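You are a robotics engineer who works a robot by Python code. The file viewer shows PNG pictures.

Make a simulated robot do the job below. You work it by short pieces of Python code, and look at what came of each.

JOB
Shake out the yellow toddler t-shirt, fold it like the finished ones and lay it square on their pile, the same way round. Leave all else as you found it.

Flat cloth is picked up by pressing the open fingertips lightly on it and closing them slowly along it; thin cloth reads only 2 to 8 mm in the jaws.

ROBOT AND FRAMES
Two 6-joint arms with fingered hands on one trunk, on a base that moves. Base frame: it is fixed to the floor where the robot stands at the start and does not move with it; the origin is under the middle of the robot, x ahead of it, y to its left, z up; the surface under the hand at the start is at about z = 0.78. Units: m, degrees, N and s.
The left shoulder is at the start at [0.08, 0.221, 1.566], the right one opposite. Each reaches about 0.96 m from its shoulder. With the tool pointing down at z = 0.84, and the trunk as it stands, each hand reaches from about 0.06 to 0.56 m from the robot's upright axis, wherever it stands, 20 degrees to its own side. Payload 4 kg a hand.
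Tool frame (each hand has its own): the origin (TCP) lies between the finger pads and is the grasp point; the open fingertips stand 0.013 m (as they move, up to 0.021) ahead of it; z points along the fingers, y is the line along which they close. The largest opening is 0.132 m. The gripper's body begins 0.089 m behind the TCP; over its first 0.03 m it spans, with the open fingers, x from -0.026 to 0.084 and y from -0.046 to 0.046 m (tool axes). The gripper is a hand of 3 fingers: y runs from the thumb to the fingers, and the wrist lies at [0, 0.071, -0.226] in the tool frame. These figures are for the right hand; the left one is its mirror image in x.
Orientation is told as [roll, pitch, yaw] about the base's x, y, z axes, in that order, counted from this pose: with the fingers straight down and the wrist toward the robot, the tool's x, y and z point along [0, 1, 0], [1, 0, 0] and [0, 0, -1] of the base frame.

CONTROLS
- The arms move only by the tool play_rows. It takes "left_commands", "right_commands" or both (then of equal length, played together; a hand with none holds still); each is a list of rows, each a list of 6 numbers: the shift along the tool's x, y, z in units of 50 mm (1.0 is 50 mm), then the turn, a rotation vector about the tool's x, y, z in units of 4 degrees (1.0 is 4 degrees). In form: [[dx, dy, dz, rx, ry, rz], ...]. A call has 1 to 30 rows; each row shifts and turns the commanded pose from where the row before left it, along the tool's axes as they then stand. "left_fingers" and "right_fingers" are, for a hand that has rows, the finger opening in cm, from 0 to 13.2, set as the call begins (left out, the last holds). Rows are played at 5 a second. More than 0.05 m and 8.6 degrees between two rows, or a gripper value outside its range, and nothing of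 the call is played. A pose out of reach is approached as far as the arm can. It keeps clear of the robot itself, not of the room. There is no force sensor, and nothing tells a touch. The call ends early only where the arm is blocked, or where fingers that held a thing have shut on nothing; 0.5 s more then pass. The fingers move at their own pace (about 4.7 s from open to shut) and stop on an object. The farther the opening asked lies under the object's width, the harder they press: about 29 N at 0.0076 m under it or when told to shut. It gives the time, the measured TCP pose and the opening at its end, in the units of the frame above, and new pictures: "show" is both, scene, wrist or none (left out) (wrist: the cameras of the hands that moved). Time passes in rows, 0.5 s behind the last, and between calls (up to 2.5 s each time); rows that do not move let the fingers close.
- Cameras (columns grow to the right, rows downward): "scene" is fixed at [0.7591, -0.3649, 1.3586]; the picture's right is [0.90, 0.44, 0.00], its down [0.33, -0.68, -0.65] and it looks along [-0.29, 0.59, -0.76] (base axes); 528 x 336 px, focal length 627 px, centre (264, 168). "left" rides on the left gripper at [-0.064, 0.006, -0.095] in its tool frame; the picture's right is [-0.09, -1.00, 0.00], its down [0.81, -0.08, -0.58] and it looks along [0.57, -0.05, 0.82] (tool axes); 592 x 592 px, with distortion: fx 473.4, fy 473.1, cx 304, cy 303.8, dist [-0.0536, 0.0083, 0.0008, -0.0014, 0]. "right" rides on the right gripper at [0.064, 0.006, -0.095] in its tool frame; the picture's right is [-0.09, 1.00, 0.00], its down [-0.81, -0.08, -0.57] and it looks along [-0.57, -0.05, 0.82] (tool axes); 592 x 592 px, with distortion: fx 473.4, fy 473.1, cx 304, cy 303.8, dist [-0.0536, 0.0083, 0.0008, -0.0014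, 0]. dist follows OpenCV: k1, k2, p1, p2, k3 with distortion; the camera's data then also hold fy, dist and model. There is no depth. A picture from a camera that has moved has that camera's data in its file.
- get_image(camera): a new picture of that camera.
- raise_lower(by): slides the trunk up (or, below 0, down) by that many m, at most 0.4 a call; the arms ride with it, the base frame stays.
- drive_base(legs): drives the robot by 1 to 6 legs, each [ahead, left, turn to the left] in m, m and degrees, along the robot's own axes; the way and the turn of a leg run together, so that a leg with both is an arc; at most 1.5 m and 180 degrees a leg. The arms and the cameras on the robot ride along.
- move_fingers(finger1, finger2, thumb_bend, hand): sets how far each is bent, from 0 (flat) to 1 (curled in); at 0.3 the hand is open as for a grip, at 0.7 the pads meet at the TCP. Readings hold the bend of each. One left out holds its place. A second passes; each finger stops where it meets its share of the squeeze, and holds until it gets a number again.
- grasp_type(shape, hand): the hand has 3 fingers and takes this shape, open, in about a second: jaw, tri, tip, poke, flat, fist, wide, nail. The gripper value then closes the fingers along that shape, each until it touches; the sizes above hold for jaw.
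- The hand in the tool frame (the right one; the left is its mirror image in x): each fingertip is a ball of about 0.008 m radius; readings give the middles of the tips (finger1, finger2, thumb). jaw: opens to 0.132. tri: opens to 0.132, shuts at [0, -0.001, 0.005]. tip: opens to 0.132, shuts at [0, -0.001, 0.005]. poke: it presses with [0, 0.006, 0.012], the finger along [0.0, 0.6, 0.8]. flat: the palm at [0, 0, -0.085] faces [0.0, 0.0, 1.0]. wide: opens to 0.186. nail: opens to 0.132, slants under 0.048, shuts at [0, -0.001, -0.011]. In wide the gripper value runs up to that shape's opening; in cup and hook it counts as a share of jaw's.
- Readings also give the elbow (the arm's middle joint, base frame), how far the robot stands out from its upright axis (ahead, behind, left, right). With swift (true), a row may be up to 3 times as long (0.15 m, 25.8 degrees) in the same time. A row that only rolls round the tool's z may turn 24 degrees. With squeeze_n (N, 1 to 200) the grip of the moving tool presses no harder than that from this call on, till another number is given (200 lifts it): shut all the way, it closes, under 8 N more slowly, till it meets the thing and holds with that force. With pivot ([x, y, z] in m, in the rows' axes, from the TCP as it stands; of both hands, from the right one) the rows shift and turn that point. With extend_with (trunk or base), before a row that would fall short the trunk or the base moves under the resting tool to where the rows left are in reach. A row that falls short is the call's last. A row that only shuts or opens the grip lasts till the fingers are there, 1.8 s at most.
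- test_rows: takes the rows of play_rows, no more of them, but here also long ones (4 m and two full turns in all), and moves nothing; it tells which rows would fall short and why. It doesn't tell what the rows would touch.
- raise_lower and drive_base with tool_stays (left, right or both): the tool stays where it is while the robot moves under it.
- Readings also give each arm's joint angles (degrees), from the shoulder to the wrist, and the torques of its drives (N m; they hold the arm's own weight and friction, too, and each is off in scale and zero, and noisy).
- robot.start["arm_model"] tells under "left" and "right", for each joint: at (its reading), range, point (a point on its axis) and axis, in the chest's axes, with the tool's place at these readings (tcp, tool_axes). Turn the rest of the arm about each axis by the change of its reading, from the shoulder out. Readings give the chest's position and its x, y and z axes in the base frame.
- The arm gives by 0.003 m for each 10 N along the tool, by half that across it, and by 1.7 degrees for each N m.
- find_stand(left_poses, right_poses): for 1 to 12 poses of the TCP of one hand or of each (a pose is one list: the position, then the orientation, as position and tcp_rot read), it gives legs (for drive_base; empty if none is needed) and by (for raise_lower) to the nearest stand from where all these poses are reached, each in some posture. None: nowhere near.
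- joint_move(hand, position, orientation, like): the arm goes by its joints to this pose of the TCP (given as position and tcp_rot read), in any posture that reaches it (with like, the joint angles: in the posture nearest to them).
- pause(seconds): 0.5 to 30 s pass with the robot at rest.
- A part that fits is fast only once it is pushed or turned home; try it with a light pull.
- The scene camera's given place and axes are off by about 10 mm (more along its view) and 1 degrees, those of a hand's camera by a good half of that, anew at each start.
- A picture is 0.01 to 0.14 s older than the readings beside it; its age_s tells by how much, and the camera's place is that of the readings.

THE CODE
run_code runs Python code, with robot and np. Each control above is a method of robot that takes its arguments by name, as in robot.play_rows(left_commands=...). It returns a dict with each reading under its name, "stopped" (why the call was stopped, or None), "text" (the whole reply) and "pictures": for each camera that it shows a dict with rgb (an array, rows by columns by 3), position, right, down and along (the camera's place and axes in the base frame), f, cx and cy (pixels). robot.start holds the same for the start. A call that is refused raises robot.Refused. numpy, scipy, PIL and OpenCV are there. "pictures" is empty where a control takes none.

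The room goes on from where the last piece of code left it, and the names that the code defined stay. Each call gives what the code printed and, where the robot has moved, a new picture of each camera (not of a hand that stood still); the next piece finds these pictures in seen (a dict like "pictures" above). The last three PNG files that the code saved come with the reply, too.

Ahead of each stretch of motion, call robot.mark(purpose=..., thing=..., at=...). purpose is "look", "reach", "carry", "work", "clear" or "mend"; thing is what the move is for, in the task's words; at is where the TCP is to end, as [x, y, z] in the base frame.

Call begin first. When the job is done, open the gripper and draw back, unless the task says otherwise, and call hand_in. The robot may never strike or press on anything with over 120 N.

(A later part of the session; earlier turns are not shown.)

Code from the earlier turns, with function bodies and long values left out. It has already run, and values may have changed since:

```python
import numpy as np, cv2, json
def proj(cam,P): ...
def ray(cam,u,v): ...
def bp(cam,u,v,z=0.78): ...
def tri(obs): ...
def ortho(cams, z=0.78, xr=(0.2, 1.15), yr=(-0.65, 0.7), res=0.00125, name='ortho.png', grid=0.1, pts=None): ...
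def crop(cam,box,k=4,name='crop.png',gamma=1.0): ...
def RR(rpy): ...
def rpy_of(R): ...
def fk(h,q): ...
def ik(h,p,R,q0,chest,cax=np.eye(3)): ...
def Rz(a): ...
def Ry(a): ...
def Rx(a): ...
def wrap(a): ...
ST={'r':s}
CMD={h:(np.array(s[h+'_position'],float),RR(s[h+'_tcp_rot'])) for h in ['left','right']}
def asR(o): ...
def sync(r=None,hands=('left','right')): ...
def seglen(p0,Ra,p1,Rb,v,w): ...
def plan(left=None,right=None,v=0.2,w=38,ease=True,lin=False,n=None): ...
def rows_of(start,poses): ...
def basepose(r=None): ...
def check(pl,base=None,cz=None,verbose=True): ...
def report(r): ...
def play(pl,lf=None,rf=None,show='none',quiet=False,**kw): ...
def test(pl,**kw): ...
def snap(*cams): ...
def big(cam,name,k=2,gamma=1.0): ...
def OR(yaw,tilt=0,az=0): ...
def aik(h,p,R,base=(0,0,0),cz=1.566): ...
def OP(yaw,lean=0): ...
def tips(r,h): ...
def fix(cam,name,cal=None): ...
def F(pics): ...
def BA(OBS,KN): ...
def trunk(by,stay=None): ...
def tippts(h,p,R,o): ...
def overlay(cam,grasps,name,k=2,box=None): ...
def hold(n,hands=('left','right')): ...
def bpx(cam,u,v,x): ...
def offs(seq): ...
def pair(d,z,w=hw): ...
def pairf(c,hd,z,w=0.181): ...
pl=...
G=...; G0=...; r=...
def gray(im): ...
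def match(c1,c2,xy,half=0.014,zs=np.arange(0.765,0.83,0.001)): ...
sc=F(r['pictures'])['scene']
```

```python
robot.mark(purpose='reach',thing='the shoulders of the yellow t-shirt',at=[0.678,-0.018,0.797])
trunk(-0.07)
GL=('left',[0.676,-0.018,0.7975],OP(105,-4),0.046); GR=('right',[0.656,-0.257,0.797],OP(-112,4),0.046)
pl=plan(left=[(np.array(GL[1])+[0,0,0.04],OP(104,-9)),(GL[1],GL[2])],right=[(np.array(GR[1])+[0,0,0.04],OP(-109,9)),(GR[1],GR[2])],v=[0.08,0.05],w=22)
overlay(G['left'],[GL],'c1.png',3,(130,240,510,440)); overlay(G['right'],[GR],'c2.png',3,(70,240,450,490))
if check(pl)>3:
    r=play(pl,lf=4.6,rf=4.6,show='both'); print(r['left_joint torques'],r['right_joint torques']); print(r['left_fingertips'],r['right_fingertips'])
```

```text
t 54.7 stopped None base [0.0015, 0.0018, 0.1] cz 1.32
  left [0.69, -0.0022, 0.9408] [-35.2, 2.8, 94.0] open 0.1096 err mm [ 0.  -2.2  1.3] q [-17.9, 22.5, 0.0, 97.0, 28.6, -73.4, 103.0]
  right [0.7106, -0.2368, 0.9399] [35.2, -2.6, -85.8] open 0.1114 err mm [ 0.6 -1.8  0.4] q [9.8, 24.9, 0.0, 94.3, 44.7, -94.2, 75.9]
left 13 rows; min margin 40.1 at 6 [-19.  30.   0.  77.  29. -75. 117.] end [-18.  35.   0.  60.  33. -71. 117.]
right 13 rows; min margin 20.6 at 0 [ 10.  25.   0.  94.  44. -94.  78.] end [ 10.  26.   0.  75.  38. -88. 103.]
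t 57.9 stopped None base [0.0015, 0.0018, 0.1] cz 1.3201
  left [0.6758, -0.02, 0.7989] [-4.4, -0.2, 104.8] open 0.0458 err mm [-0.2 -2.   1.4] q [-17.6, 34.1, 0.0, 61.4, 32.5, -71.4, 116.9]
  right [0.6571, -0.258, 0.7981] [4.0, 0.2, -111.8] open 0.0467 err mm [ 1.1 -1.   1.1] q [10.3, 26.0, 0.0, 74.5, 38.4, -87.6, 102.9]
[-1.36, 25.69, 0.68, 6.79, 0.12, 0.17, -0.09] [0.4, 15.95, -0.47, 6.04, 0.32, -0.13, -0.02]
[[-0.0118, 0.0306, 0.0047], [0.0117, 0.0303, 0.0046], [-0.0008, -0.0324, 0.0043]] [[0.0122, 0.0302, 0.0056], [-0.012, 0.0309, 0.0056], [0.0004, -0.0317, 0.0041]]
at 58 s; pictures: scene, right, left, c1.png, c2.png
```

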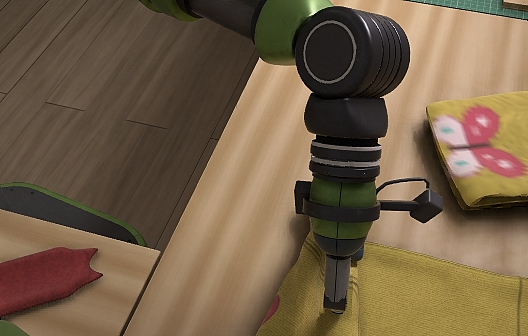

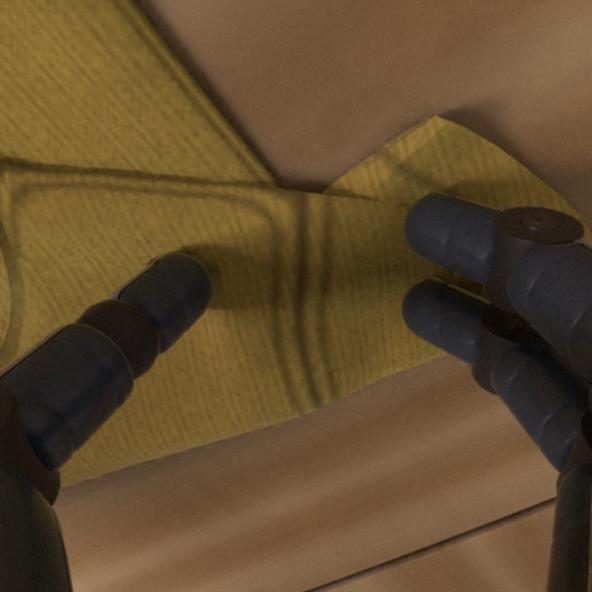

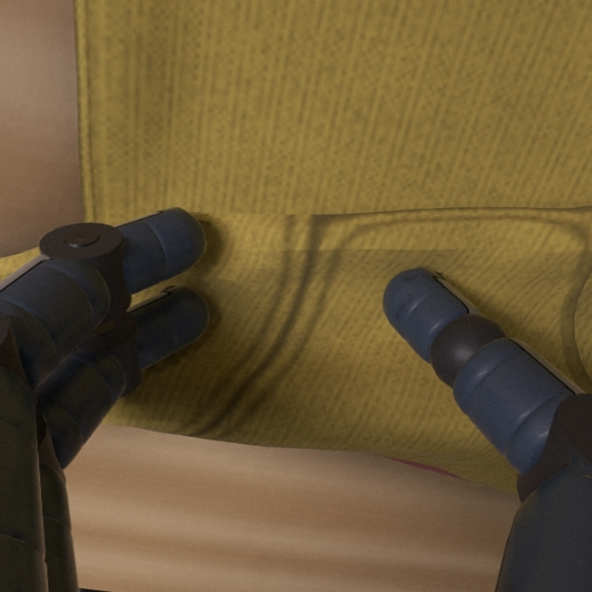

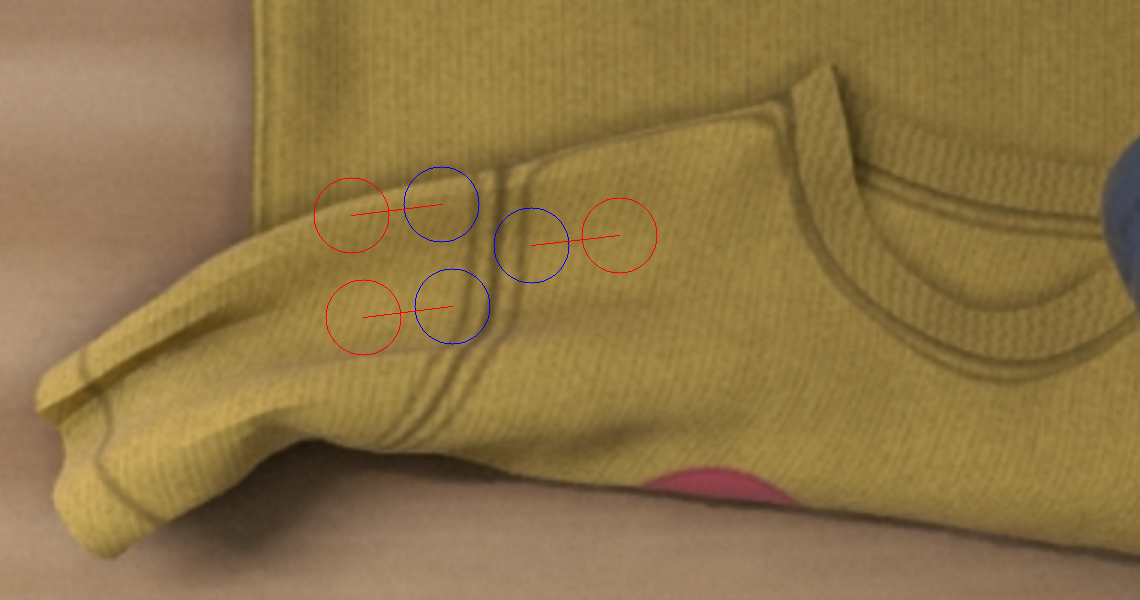

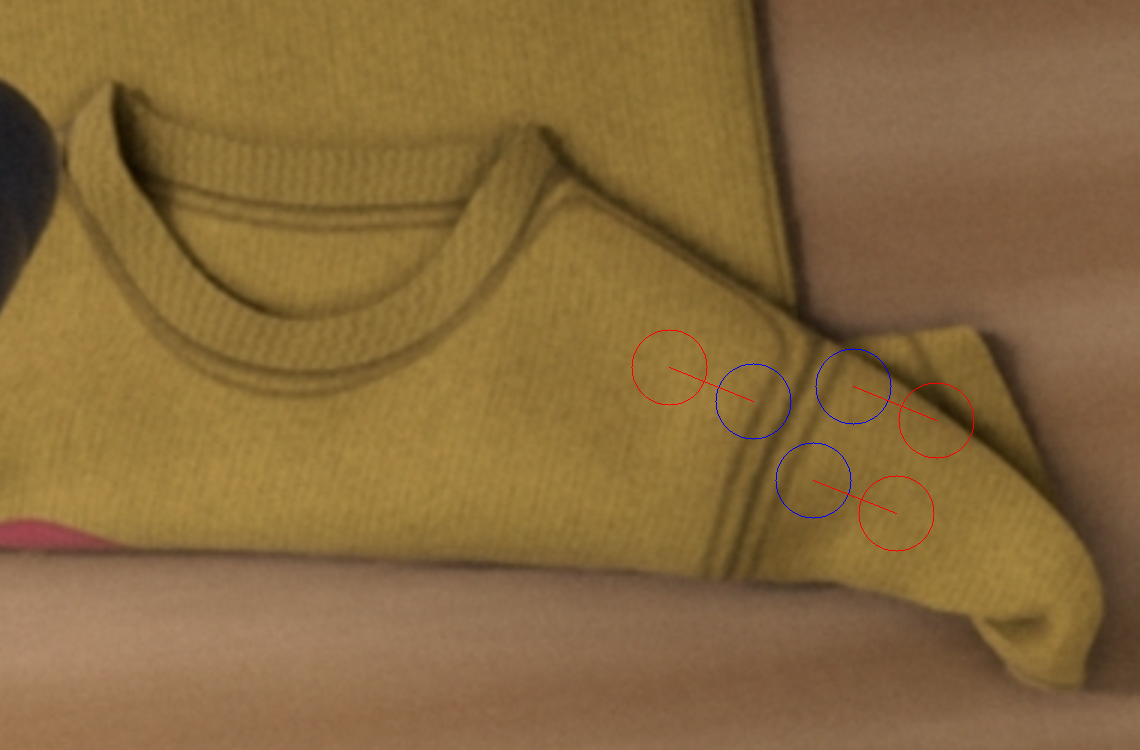

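```python
def closeplan(shift,n=8,extra=2,dz=-0.0015):
    pl={}
    for h,d in shift.items():
        p,R=CMD[h]; y=R[:,1].copy(); y[2]=0; y/=np.linalg.norm(y)
        pl[h]=[(p+y*d*min(1,(i+1)/n)+[0,0,dz],R) for i in range(n+extra)]
    return pl
robot.mark(purpose='work',thing='turn the shoulders of the yellow t-shirt out flat',at=[0.55,-0.03,0.81])
r=play(closeplan({'left':-0.014,'right':-0.014}),lf=0,rf=0,show='both'); print(r['left_joint torques'],r['right_joint torques']); print(r['left_fingertips'],r['right_fingertips'])
```

```text
t 60.6 stopped None base [0.0015, 0.0018, 0.1] cz 1.32
  left [0.6796, -0.0338, 0.7994] [-4.4, -0.2, 104.8] open 0.0 err mm [-0.  -2.3  3.4] q [-18.7, 35.9, 0.0, 58.3, 32.3, -69.7, 117.1]
  right [0.6619, -0.2462, 0.7988] [4.1, 0.2, -111.8] open 0.0 err mm [ 0.7 -2.2  3.3] q [9.0, 26.6, 0.0, 73.6, 38.2, -86.5, 103.6]
[-1.74, 23.41, 0.32, 5.25, 0.15, 0.22, -0.13] [-0.78, 14.63, -0.6, 5.12, 0.32, 0.08, -0.09]
[[-0.0118, 0.0053, 0.0069], [0.012, 0.0059, 0.0076], [-0.0007, -0.014, 0.0043]] [[0.0121, 0.0049, 0.007], [-0.012, 0.0083, 0.0063], [-0.0002, -0.0148, 0.005]]
at 61 s; pictures: scene, right, left
```

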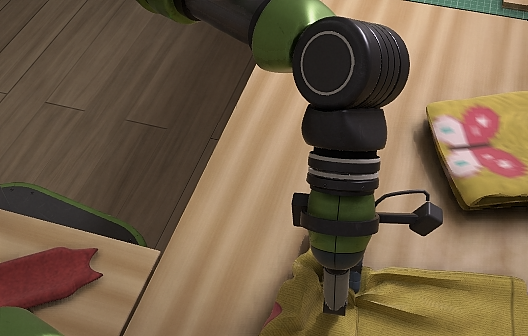

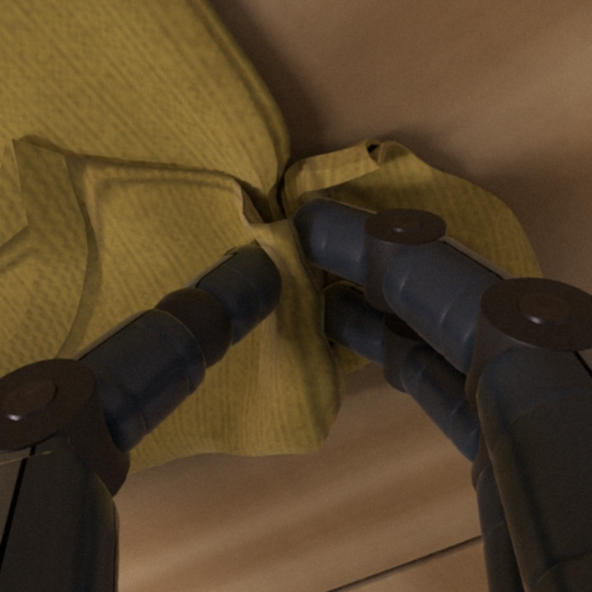

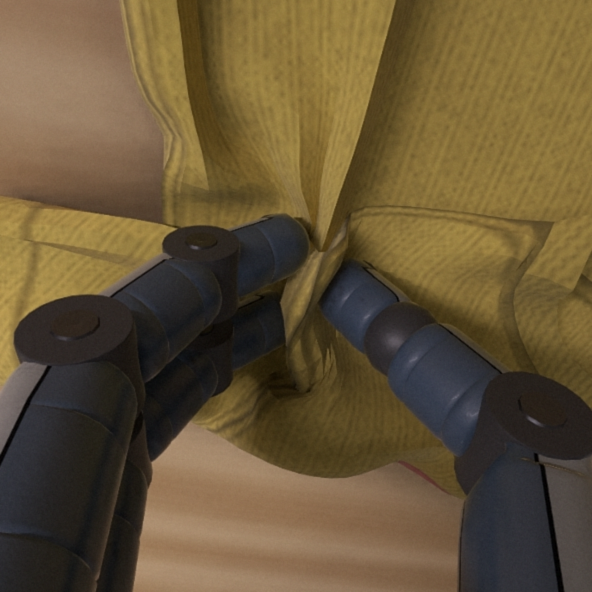

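```python
robot.mark(purpose='mend',thing='let go of the layers pinched with the shoulders',at=[0.676,-0.018,0.83])
r=play(closeplan({'left':0.014,'right':0.014},dz=0.0,extra=1),lf=4.6,rf=4.6,quiet=True)
pl=plan(left=[(CMD['left'][0]+[0.005,-0.015,0.04],OP(104,-8))],right=[(CMD['right'][0]+[0.012,0.01,0.04],OP(-110,8))],v=0.08)
r=play(pl,show='both'); H0=r['pictures']; H=F(H0)
```

```text
t 64.6 stopped None base [0.0015, 0.0018, 0.1] cz 1.32
  left [0.6809, -0.0353, 0.8362] [-8.0, 0.0, 104.1] open 0.0461 err mm [-0.1 -2.3  0.2] q [-19.5, 33.9, 0.0, 67.8, 29.7, -73.5, 119.3]
  right [0.669, -0.2481, 0.8349] [7.8, 0.3, -109.9] open 0.0458 err mm [ 1.  -1.1 -0.6] q [8.9, 26.2, 0.0, 80.1, 37.9, -89.7, 103.6]
at 65 s; pictures: scene, right, left
```

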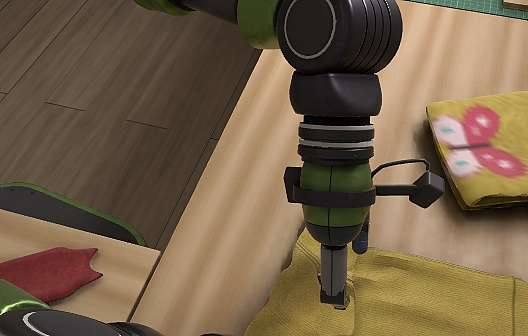

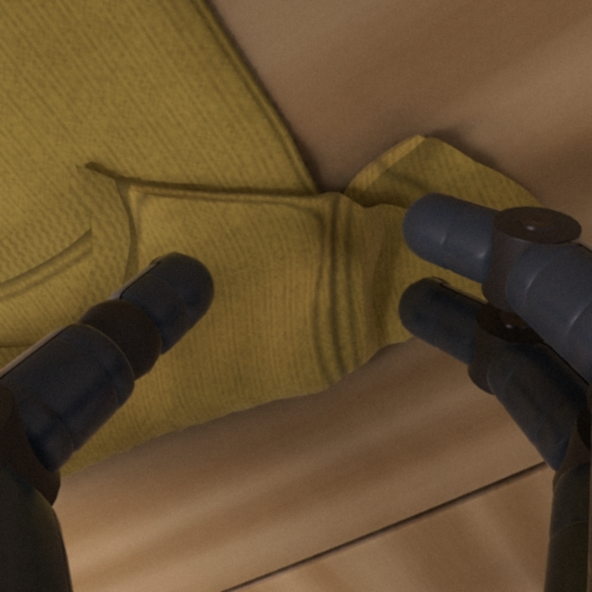

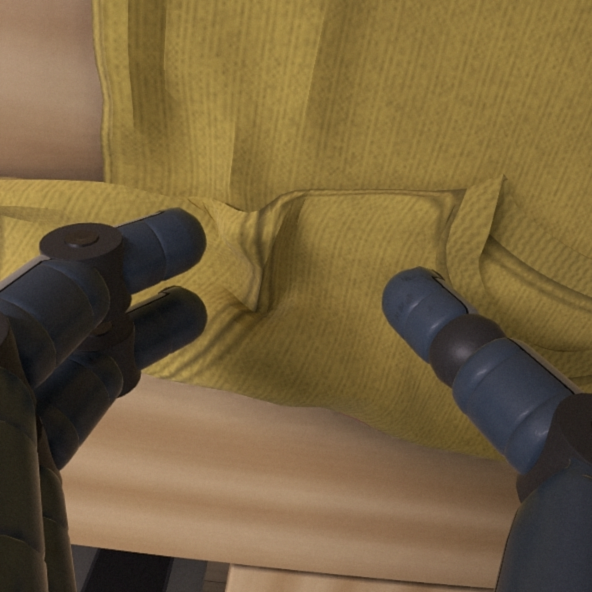

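```python
def camat(h,p,R):
    sg=-1 if h=='left' else 1
    c=dict(G0[h]); 
    ax={'left':([-0.09,-1,0],[0.81,-0.08,-0.58],[0.57,-0.05,0.82]),'right':([-0.09,1,0],[-0.81,-0.08,-0.57],[-0.57,-0.05,0.82])}[h]
    c['position']=np.array(p)+R@[sg*0.064,0.006,-0.095]
    c['right'],c['down'],c['along']=[R@np.array(a)/np.linalg.norm(a) for a in ax]
    return c
def occl(c,P):
    for zz in (0.78,0.74):
        q=c+(P-c)*(zz-c[2])/(P[2]-c[2])
        if q[0]>0.478-0.138*q[1]: return True
        if q[1]<-0.063-0.138*(0.486-q[0]): return True
    return False
TP=[np.array([x,y,z]) for x,y in [(0.45,-0.10),(0.40,-0.13),(0.46,-0.2),(0.35,-0.2)] for z in (0.3,0.5)]
res=[]
for x in np.arange(0.34,0.52,0.02):
  for y in np.arange(0.05,0.35,0.04):
    for z in (0.86,0.92):
      for yaw in (110,130,150):
        for l in (0,-15,15):
            R=OP(yaw,l); p=np.array([x,y,z]); c=camat('left',p,R)
            n=sum((not occl(c['position'],P)) and bool(np.all(np.abs(np.nan_to_num(proj(c,P),nan=9999)-296)<270)) for P in TP)
            if n>=6:
                m=aik('left',p,R,cz=1.32)[0][1]
                if m>5: res.append((n,round(np.linalg.norm(p-CMD['left'][0]),3),p.round(2).tolist(),yaw,l,round(m)))
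res.sort(key=lambda t:(-t[0],t[1])); print(len(res)); [print(x) for x in res[:12]];
```

```text
317
(8, np.float64(0.256), [0.44, 0.05, 0.86], 110, -15, 20)
(8, np.float64(0.256), [0.44, 0.05, 0.86], 130, -15, 17)
(8, np.float64(0.268), [0.44, 0.05, 0.92], 130, 0, 14)
(8, np.float64(0.272), [0.44, 0.09, 0.86], 110, -15, 18)
(8, np.float64(0.272), [0.44, 0.09, 0.86], 130, -15, 18)
(8, np.float64(0.275), [0.42, 0.05, 0.86], 110, 0, 22)
(8, np.float64(0.275), [0.42, 0.05, 0.86], 110, -15, 17)
(8, np.float64(0.275), [0.42, 0.05, 0.86], 130, 0, 16)
(8, np.float64(0.275), [0.42, 0.05, 0.86], 130, -15, 16)
(8, np.float64(0.283), [0.44, 0.09, 0.92], 110, -15, 12)
(8, np.float64(0.283), [0.44, 0.09, 0.92], 130, -15, 11)
(8, np.float64(0.286), [0.42, 0.05, 0.92], 130, 0, 13)
at 65 s; pictures: none, as the robot has not moved
```

```python
robot.mark(purpose='look',thing='the room under the tables before driving closer',at=[0.43,0.07,0.88])
pl=plan(left=[([0.60,0.0,0.885],OP(112,-8)),([0.43,0.07,0.88],OP(125,-8))],right=[([0.685,-0.235,0.89],OP(-103,14)),([0.715,-0.215,0.94],OP(-95,22))])
if check(pl)>3:
    r=play(pl,lf=10,rf=7,show='both'); I0=r['pictures']; big(I0['left'],'c1.png',2,0.6)
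```

```text
left 9 rows; min margin 16.7 at 8 [-22.  -6.   0. 130.  15. -87. 148.] end [-22.  -6.   0. 130.  15. -87. 148.]
right 9 rows; min margin 18.8 at 6 [  7.  31.   0.  88.  40. -96.  96.] end [  6.  31.   0.  87.  41. -96.  94.]
t 67.1 stopped None base [0.0015, 0.0018, 0.1] cz 1.32
  left [0.43, 0.0684, 0.8798] [-8.3, 0.0, 124.8] open 0.0998 err mm [ 0.  -1.6 -0.2] q [-21.9, -6.1, 0.0, 130.4, 15.0, -85.9, 147.9]
  right [0.7159, -0.2164, 0.9395] [21.8, 0.3, -94.9] open 0.069 err mm [ 0.9 -1.4 -0.5] q [6.2, 31.5, 0.0, 87.1, 41.0, -95.8, 93.5]
at 67 s; pictures: scene, right, left, c1.png
```

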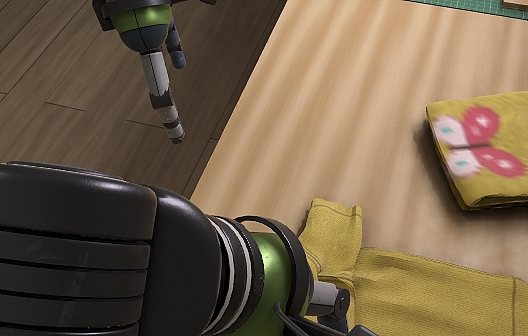

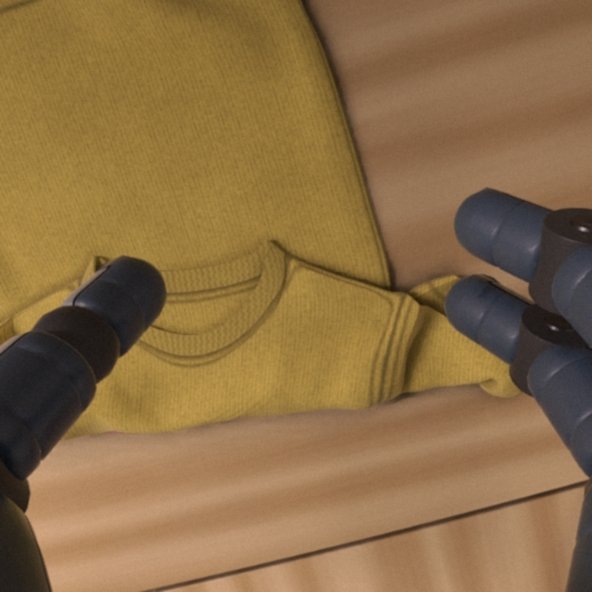

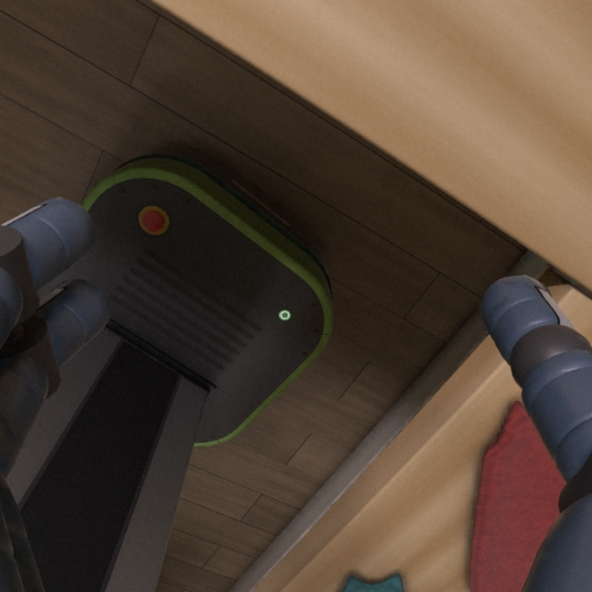

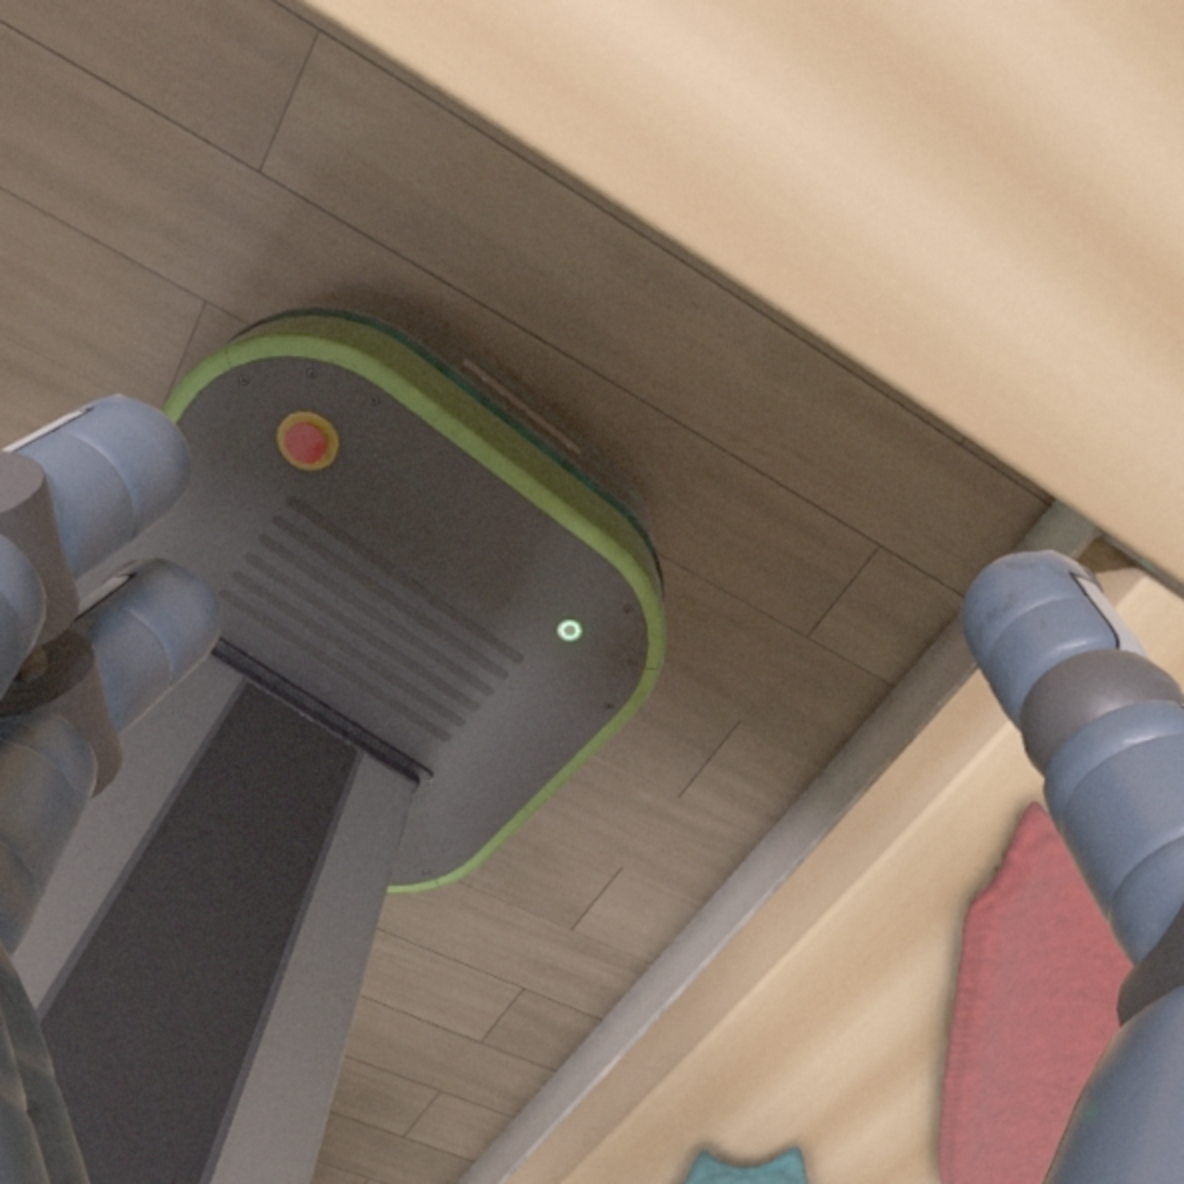

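```python
def drive(legs):
    r=robot.drive_base(legs=legs); ST['r']=r; sync(r); report(r); return r
robot.mark(purpose='reach',thing='the hem corners of the yellow t-shirt',at=[0.84,0.04,0.80])
r=drive([[0.16,0.06,0]])
pl=plan(left=[([0.84,0.035,0.90],OP(105,-22))],right=[([0.865,-0.19,0.90],OP(-100,22))])
if check(pl)>3:
    r=play(pl,lf=5,rf=5,show='both'); J0=r['pictures']; J=F(J0)
    ortho([J['left']],z=0.783,xr=(0.70,0.95),yr=(-0.3,0.17),res=0.0004,grid=0.02,name='o1.png')
    ortho([J['right']],z=0.783,xr=(0.70,0.95),yr=(-0.3,0.17),res=0.0004,grid=0.02,name='o2.png')
```

```text
t 69.6 stopped None base [0.1586, 0.0584, -0.2] cz 1.32
  left [0.5889, 0.1263, 0.8797] [-8.3, -0.1, 124.7] open 0.0998 err mm [0. 0. 0.] q [-21.9, -6.1, 0.0, 130.3, 15.1, -86.0, 147.8]
  right [0.874, -0.1588, 0.9393] [21.8, 0.3, -95.0] open 0.069 err mm [0. 0. 0.] q [6.2, 31.4, 0.0, 87.1, 41.0, -95.8, 93.5]
left 8 rows; min margin 19.3 at 0 [-22.  -3.   0. 128.  15. -86. 146.] end [-21.  28.   0.  86.  21. -74. 120.]
right 8 rows; min margin 19.7 at 0 [  6.  32.   0.  86.  41. -95.  93.] end [  9.  28.   0.  86.  40. -91.  92.]
t 72.4 stopped None base [0.1586, 0.0584, -0.2] cz 1.32
  left [0.8396, 0.0351, 0.9005] [-22.2, 0.1, 105.2] open 0.0493 err mm [-0.4  0.1  0.5] q [-21.6, 27.5, 0.0, 86.9, 20.8, -74.1, 120.3]
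  right [0.8651, -0.1896, 0.9004] [22.0, -0.3, -100.0] open 0.0487 err mm [0.1 0.4 0.4] q [8.5, 27.5, 0.0, 86.9, 39.2, -91.0, 92.4]
at 72 s; pictures: scene, right, left, o1.png, o2.png
```

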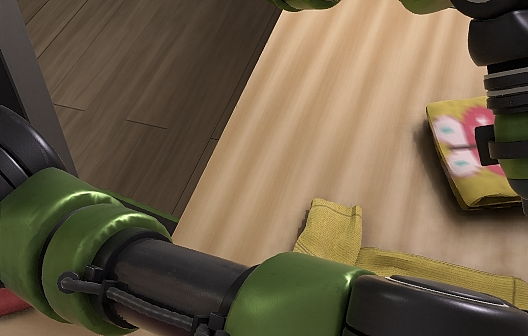

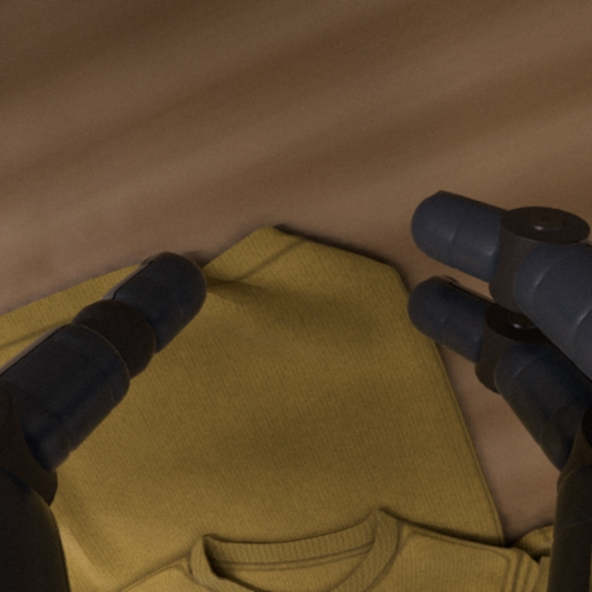

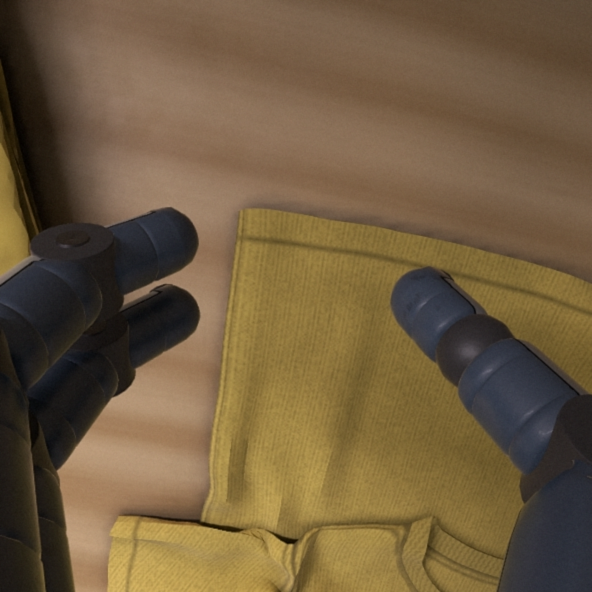

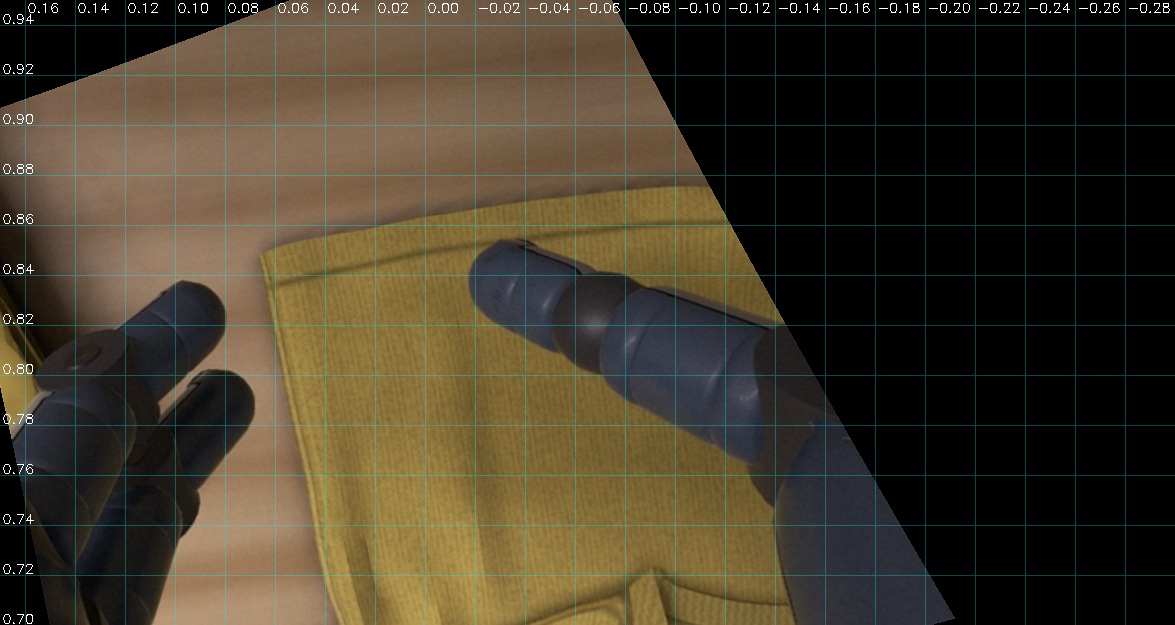

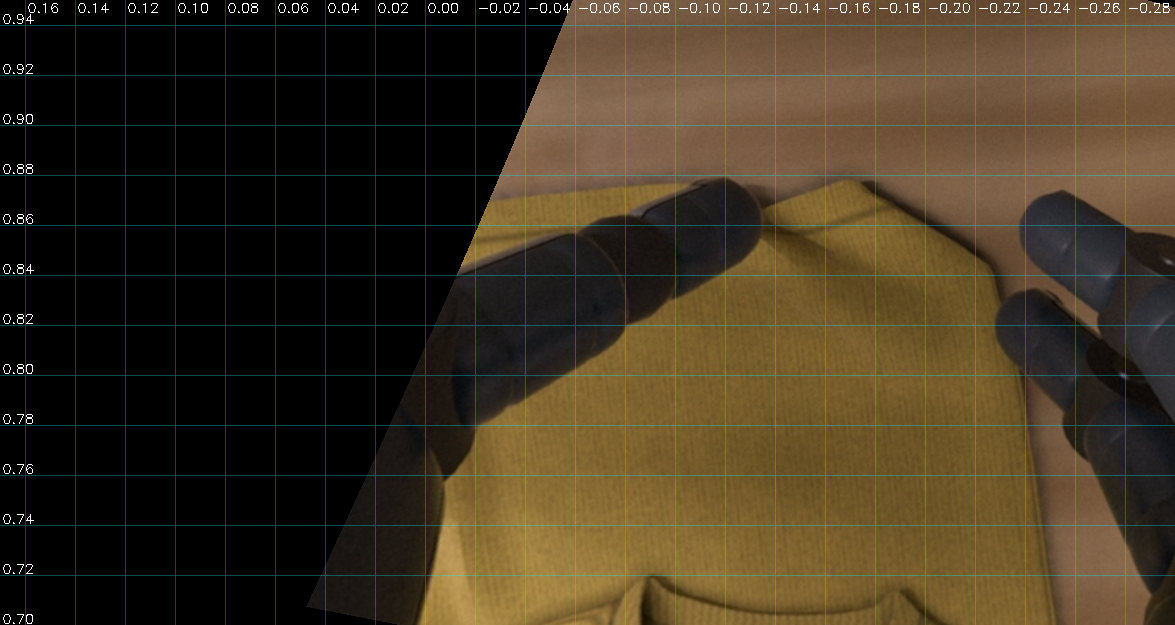

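```python
GL=('left',[0.8345,0.043,0.794],OP(100,-3),0.032); GR=('right',[0.855,-0.186,0.795],OP(-100,3),0.032)
overlay(J['left'],[GL],'c1.png',3,(130,150,450,400)); overlay(J['right'],[GR],'c2.png',3,(150,150,470,400))
pl=plan(left=[(np.array(GL[1])+[0,0,0.025],OP(101,-5)),(GL[1],GL[2])],right=[(np.array(GR[1])+[0,0,0.025],OP(-100,5)),(GR[1],GR[2])],v=[0.1,0.05],w=25)
if check(pl)>3:
    r=play(pl,lf=3.2,rf=3.2,quiet=True); print(r['left_position'],r['right_position'],r['left_joint torques'],r['right_joint torques'])
    r=play(closeplan({'left':-0.003,'right':0.0},n=6,dz=-0.001),lf=0,rf=0,show='both'); print(r['left_joint torques'],r['right_joint torques']); print(r['left_fingertips'],r['right_fingertips'])
```

```text
left 8 rows; min margin 39.1 at 4 [-17.  35.   0.  64.  34. -76. 114.] end [-16.  36.   0.  57.  35. -74. 111.]
right 8 rows; min margin 23.5 at 3 [  8.  33.   0.  68.  40. -92.  93.] end [  8.  37.   0.  56.  40. -89.  91.]
[0.8345, 0.0425, 0.7957] [0.8559, -0.1856, 0.7971] [-1.17, 25.07, 0.88, 6.53, 0.12, 0.23, -0.14] [-0.2, 19.97, -0.83, 6.66, 0.24, -0.02, -0.06]
t 76.7 stopped None base [0.1586, 0.0584, -0.2] cz 1.3199
  left [0.8351, 0.0394, 0.7953] [-3.3, 0.3, 100.1] open 0.0 err mm [ 0.1 -0.6  2.3] q [-16.6, 35.6, 0.0, 58.1, 35.5, -73.6, 111.5]
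  right [0.8562, -0.1852, 0.7967] [3.1, 0.0, -100.0] open 0.0 err mm [1.2 0.8 2.7] q [8.6, 36.6, 0.0, 56.8, 39.9, -89.3, 91.1]
[-1.15, 23.69, 0.48, 6.25, -0.28, 0.15, -0.14] [0.41, 17.81, -1.29, 5.82, 0.1, -0.01, -0.1]
[[-0.0118, 0.0028, 0.0054], [0.0122, 0.0012, 0.0035], [0.0004, -0.0093, 0.0028]] [[0.0121, 0.0038, 0.0062], [-0.0112, 0.0049, 0.0042], [-0.0005, -0.0072, 0.004]]
at 77 s; pictures: scene, right, left, c1.png, c2.png
```

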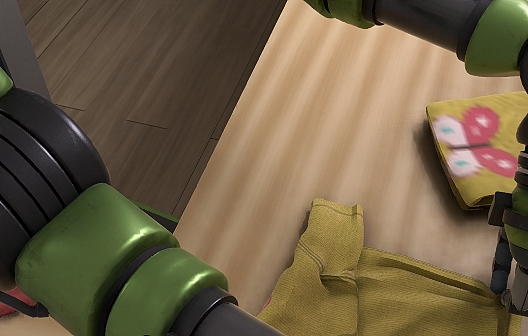

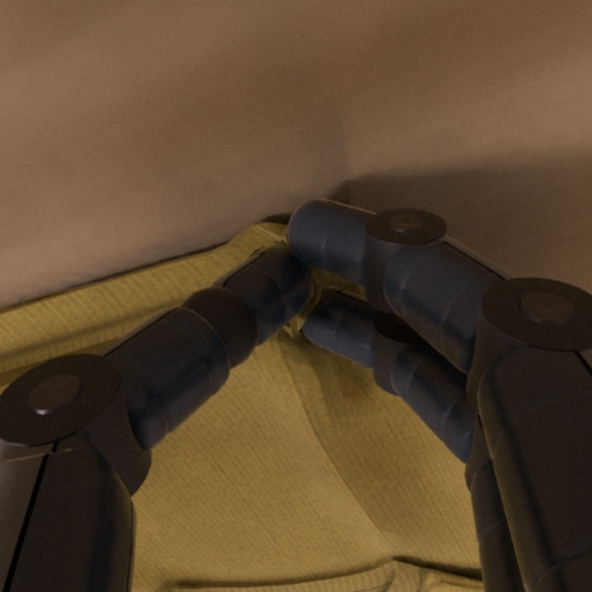

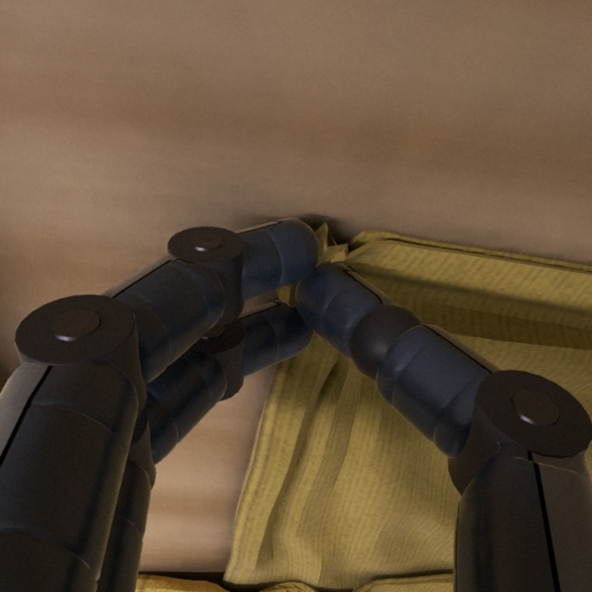

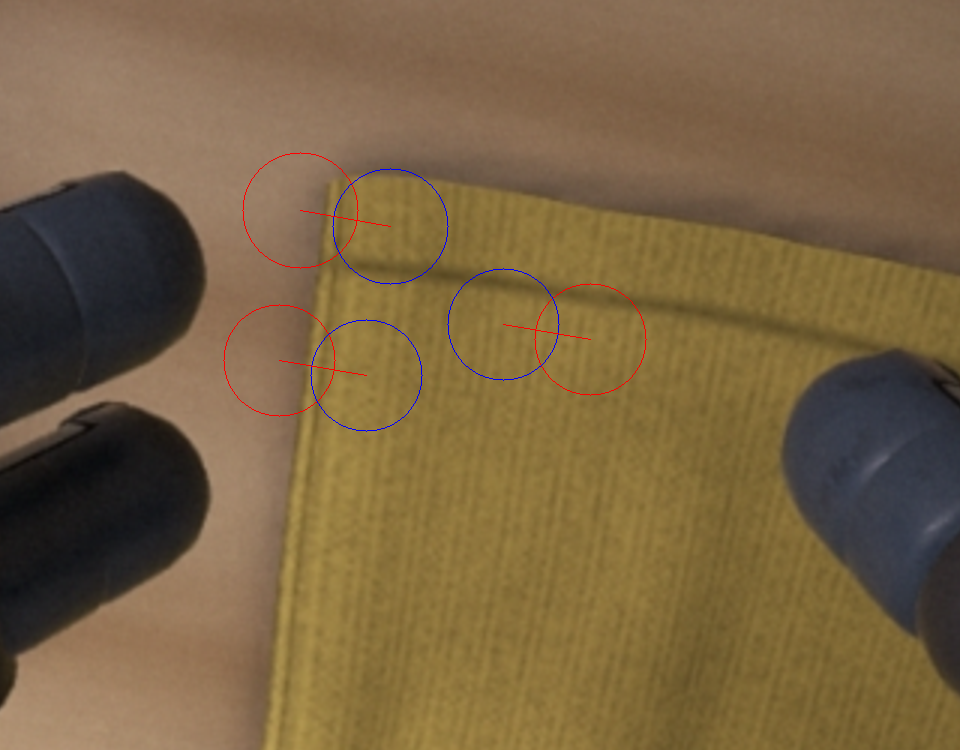

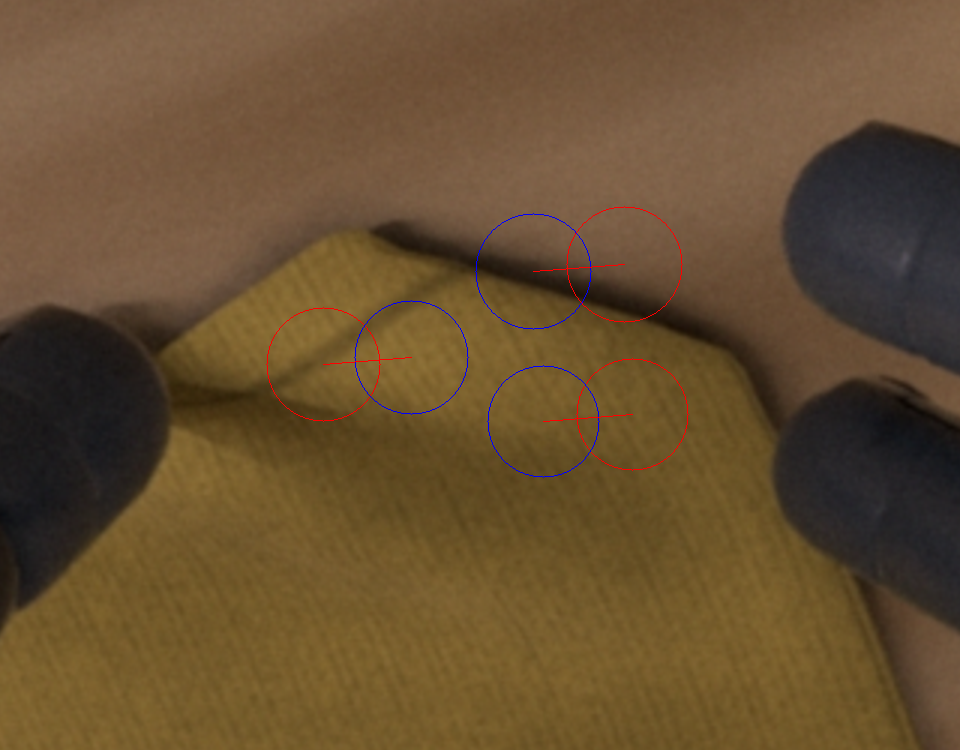

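```python
robot.mark(purpose='work',thing='lift the yellow t-shirt by its hem so the shoulders fall open',at=[0.66,0.01,0.97])
def feas(h,p,cz,yaws,tilts,azs):
    b,_=basepose(); out=[]
    for yaw in yaws:
        for t in tilts:
            for az in azs: out.append((round(aik(h,p,OR(yaw,t,az),b,cz)[0][1]),yaw,t,az))
    return sorted(out,reverse=True)[:3]
for cz in (1.50,1.58):
    for x in (0.52,0.56):
        print(cz,x,feas('left',[x,0.0,1.17],cz,(90,105),(25,35,45),(0,-20,20)),feas('right',[x+0.02,-0.22,1.17],cz,(-90,-105,-120),(25,35,45),(0,20,-20)))
pl=plan(left=[([0.815,0.034,0.83],OP(100,-8)),([0.74,0.022,0.915],OP(100,-22))],right=[([0.836,-0.186,0.83],OP(-100,8)),([0.76,-0.198,0.915],OP(-103,22))],v=[0.08,0.12])
if check(pl)>3:
    r=play(pl,show='both'); print(r['left_fingertips'],r['right_fingertips'])
```

```text
1.5 0.52 [(10, 90, 45, 20), (8, 105, 35, 20), (8, 90, 35, 20)] [(2, -120, 45, 20), (-2, -120, 35, 20), (-3, -105, 25, 0)]
1.5 0.56 [(12, 105, 35, 20), (12, 90, 45, 20), (12, 90, 25, 20)] [(7, -120, 45, 20), (2, -120, 35, 20), (0, -90, 45, 0)]
1.58 0.52 [(15, 90, 35, 20), (14, 90, 45, 20), (14, 90, 25, 20)] [(7, -105, 45, 0), (7, -120, 45, 0), (6, -90, 45, 0)]
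1.58 0.56 [(20, 90, 45, 20), (19, 90, 35, 20), (18, 90, 25, 20)] [(10, -90, 45, 0), (10, -105, 45, 0), (10, -105, 25, 0)]
left 9 rows; min margin 32.2 at 8 [-26.  17.   0. 106.  20. -83. 123.] end [-26.  17.   0. 106.  20. -83. 123.]
right 9 rows; min margin 16.5 at 8 [ 11.  14.   0. 110.  40. -99.  99.] end [ 11.  14.   0. 110.  40. -99.  99.]
t 79.2 stopped None base [0.1586, 0.0584, -0.2] cz 1.32
  left [0.74, 0.0218, 0.9154] [-21.8, -0.1, 100.0] open 0.0 err mm [ 0.  -0.2  0.4] q [-26.5, 16.6, 0.0, 106.5, 20.4, -82.8, 123.4]
  right [0.7607, -0.1973, 0.9153] [22.0, 0.0, -103.0] open 0.0 err mm [0.7 0.7 0.3] q [11.2, 13.6, 0.0, 110.7, 39.9, -98.3, 99.0]
[[-0.0118, 0.0028, 0.0054], [0.0124, 0.0015, 0.0036], [0.0004, -0.0093, 0.0028]] [[0.0113, 0.0029, 0.0052], [-0.0116, 0.004, 0.0043], [-0.0001, -0.0058, 0.0035]]
at 79 s; pictures: scene, right, left
```

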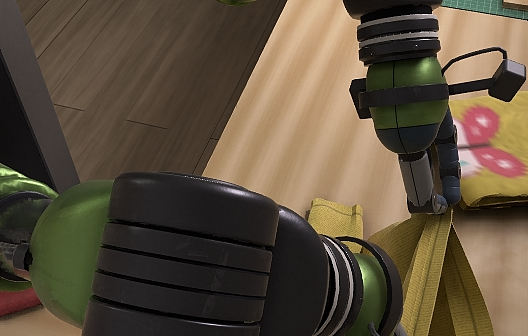

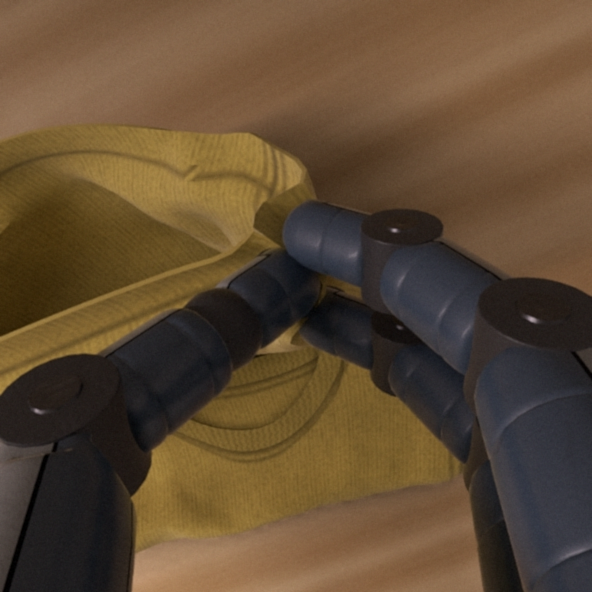

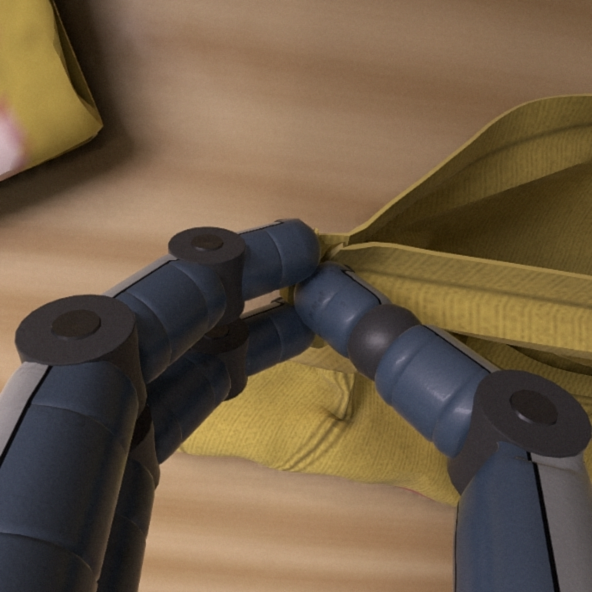

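```python
trunk(0.26)
pl=plan(left=[([0.56,-0.005,1.185],OR(95,35,10))],right=[([0.575,-0.225,1.185],OR(-103,38,5))],v=0.12)
if check(pl)>3:
    r=play(pl,show='both'); K=F(r['pictures']); big(K['scene'],'c1.png',2,0.8)
```

```text
t 83.5 stopped None base [0.1586, 0.0584, -0.2] cz 1.5798
  left [0.7399, 0.0212, 1.1745] [-21.8, -0.1, 100.0] open 0.0 err mm [-0.1 -0.8 -0.3] q [-26.6, 16.5, 0.0, 106.4, 20.4, -82.6, 123.4]
  right [0.7599, -0.1978, 1.1741] [22.0, 0.0, -103.0] open 0.0 err mm [-0.1  0.2 -0.7] q [11.3, 13.5, 0.0, 110.7, 39.9, -98.4, 98.9]
left 9 rows; min margin 15.1 at 8 [-53.  -7.   0. 132.  -9. -73. 144.] end [-53.  -7.   0. 132.  -9. -73. 144.]
right 9 rows; min margin 8.7 at 8 [  37.  -17.    0.  138.   62. -105.   74.] end [  37.  -17.    0.  138.   62. -105.   74.]
t 86.3 stopped None base [0.1587, 0.0584, -0.2] cz 1.5798
  left [0.5601, -0.0047, 1.1855] [-35.0, 2.8, 104.0] open 0.0 err mm [0.1 0.3 0.5] q [-53.5, -7.0, 0.0, 131.7, -9.1, -71.9, 143.8]
  right [0.575, -0.224, 1.1855] [37.5, 8.0, -95.2] open 0.0 err mm [0.  1.  0.5] q [36.9, -17.3, 0.0, 138.1, 62.4, -104.3, 73.0]
at 86 s; pictures: scene, right, left, c1.png
```

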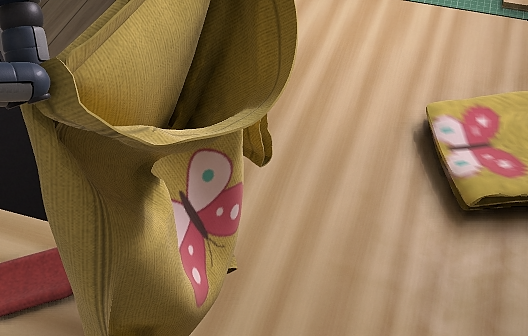

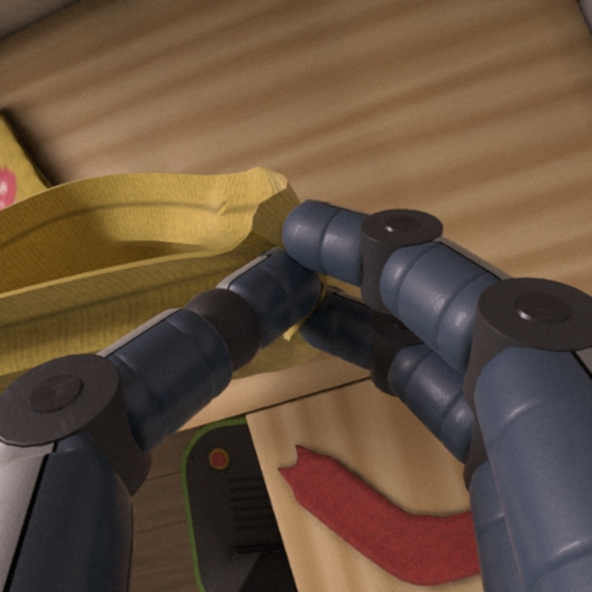

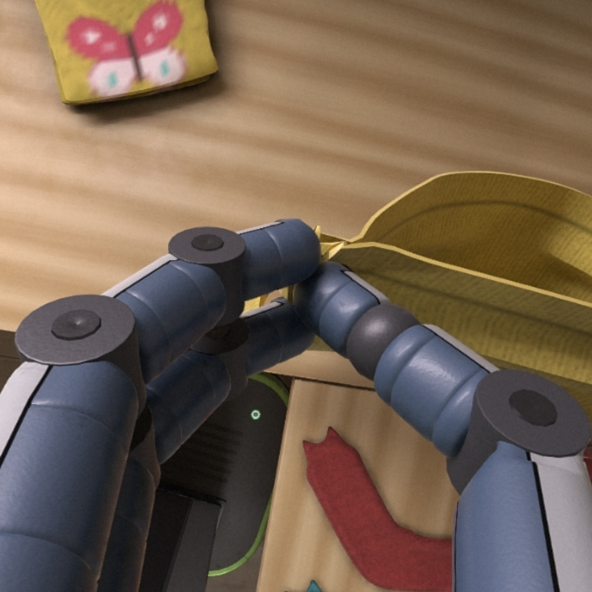

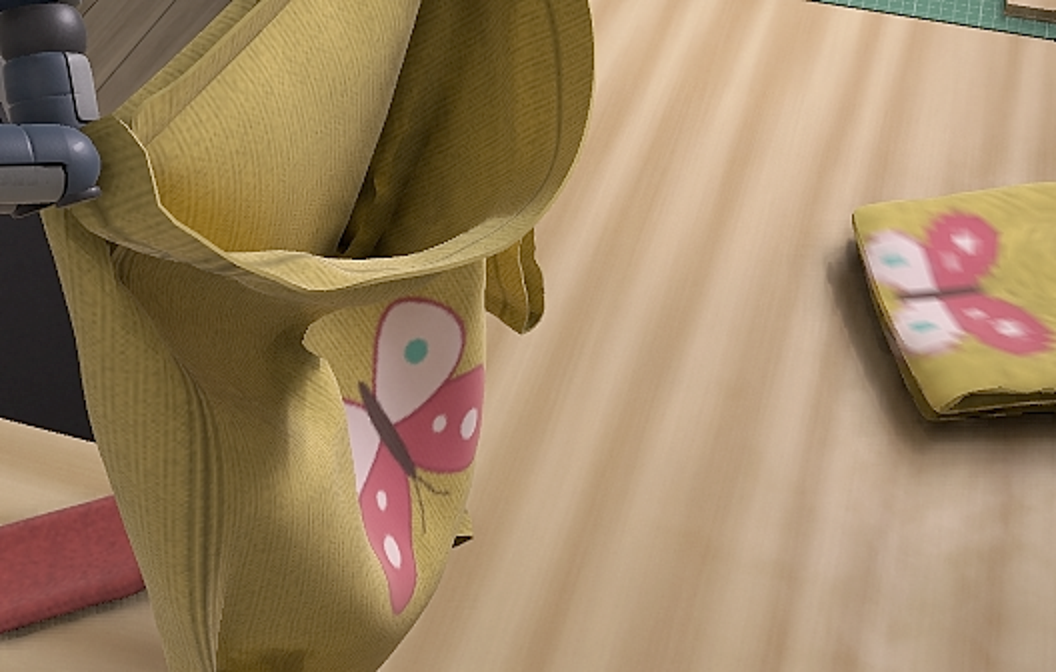

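```python
K=F(snap('scene'))
crop(K['scene'],(0,0,330,336),3,'c1.png',0.8)
for uv in [(231,272),(263,166),(200,305),(195,215),(150,140)]:
    print(uv,[bpx(K['scene'],*uv,x).round(3).tolist() for x in (0.54,0.56,0.58,0.60,0.62)])
```

```text
(231, 272) [[0.54, -0.011, 0.697], [0.56, -0.044, 0.759], [0.58, -0.077, 0.821], [0.6, -0.11, 0.884], [0.62, -0.144, 0.946]]
(263, 166) [[0.54, 0.08, 0.798], [0.56, 0.038, 0.851], [0.58, -0.004, 0.903], [0.6, -0.046, 0.956], [0.62, -0.087, 1.008]]
(200, 305) [[0.54, -0.082, 0.733], [0.56, -0.108, 0.792], [0.58, -0.135, 0.85], [0.6, -0.161, 0.909], [0.62, -0.188, 0.968]]
(195, 215) [[0.54, -0.068, 0.881], [0.56, -0.096, 0.925], [0.58, -0.124, 0.97], [0.6, -0.151, 1.015], [0.62, -0.179, 1.059]]
(150, 140) [[0.54, -0.111, 1.022], [0.56, -0.134, 1.053], [0.58, -0.158, 1.085], [0.6, -0.182, 1.116], [0.62, -0.206, 1.147]]
at 89 s; pictures: c1.png
```

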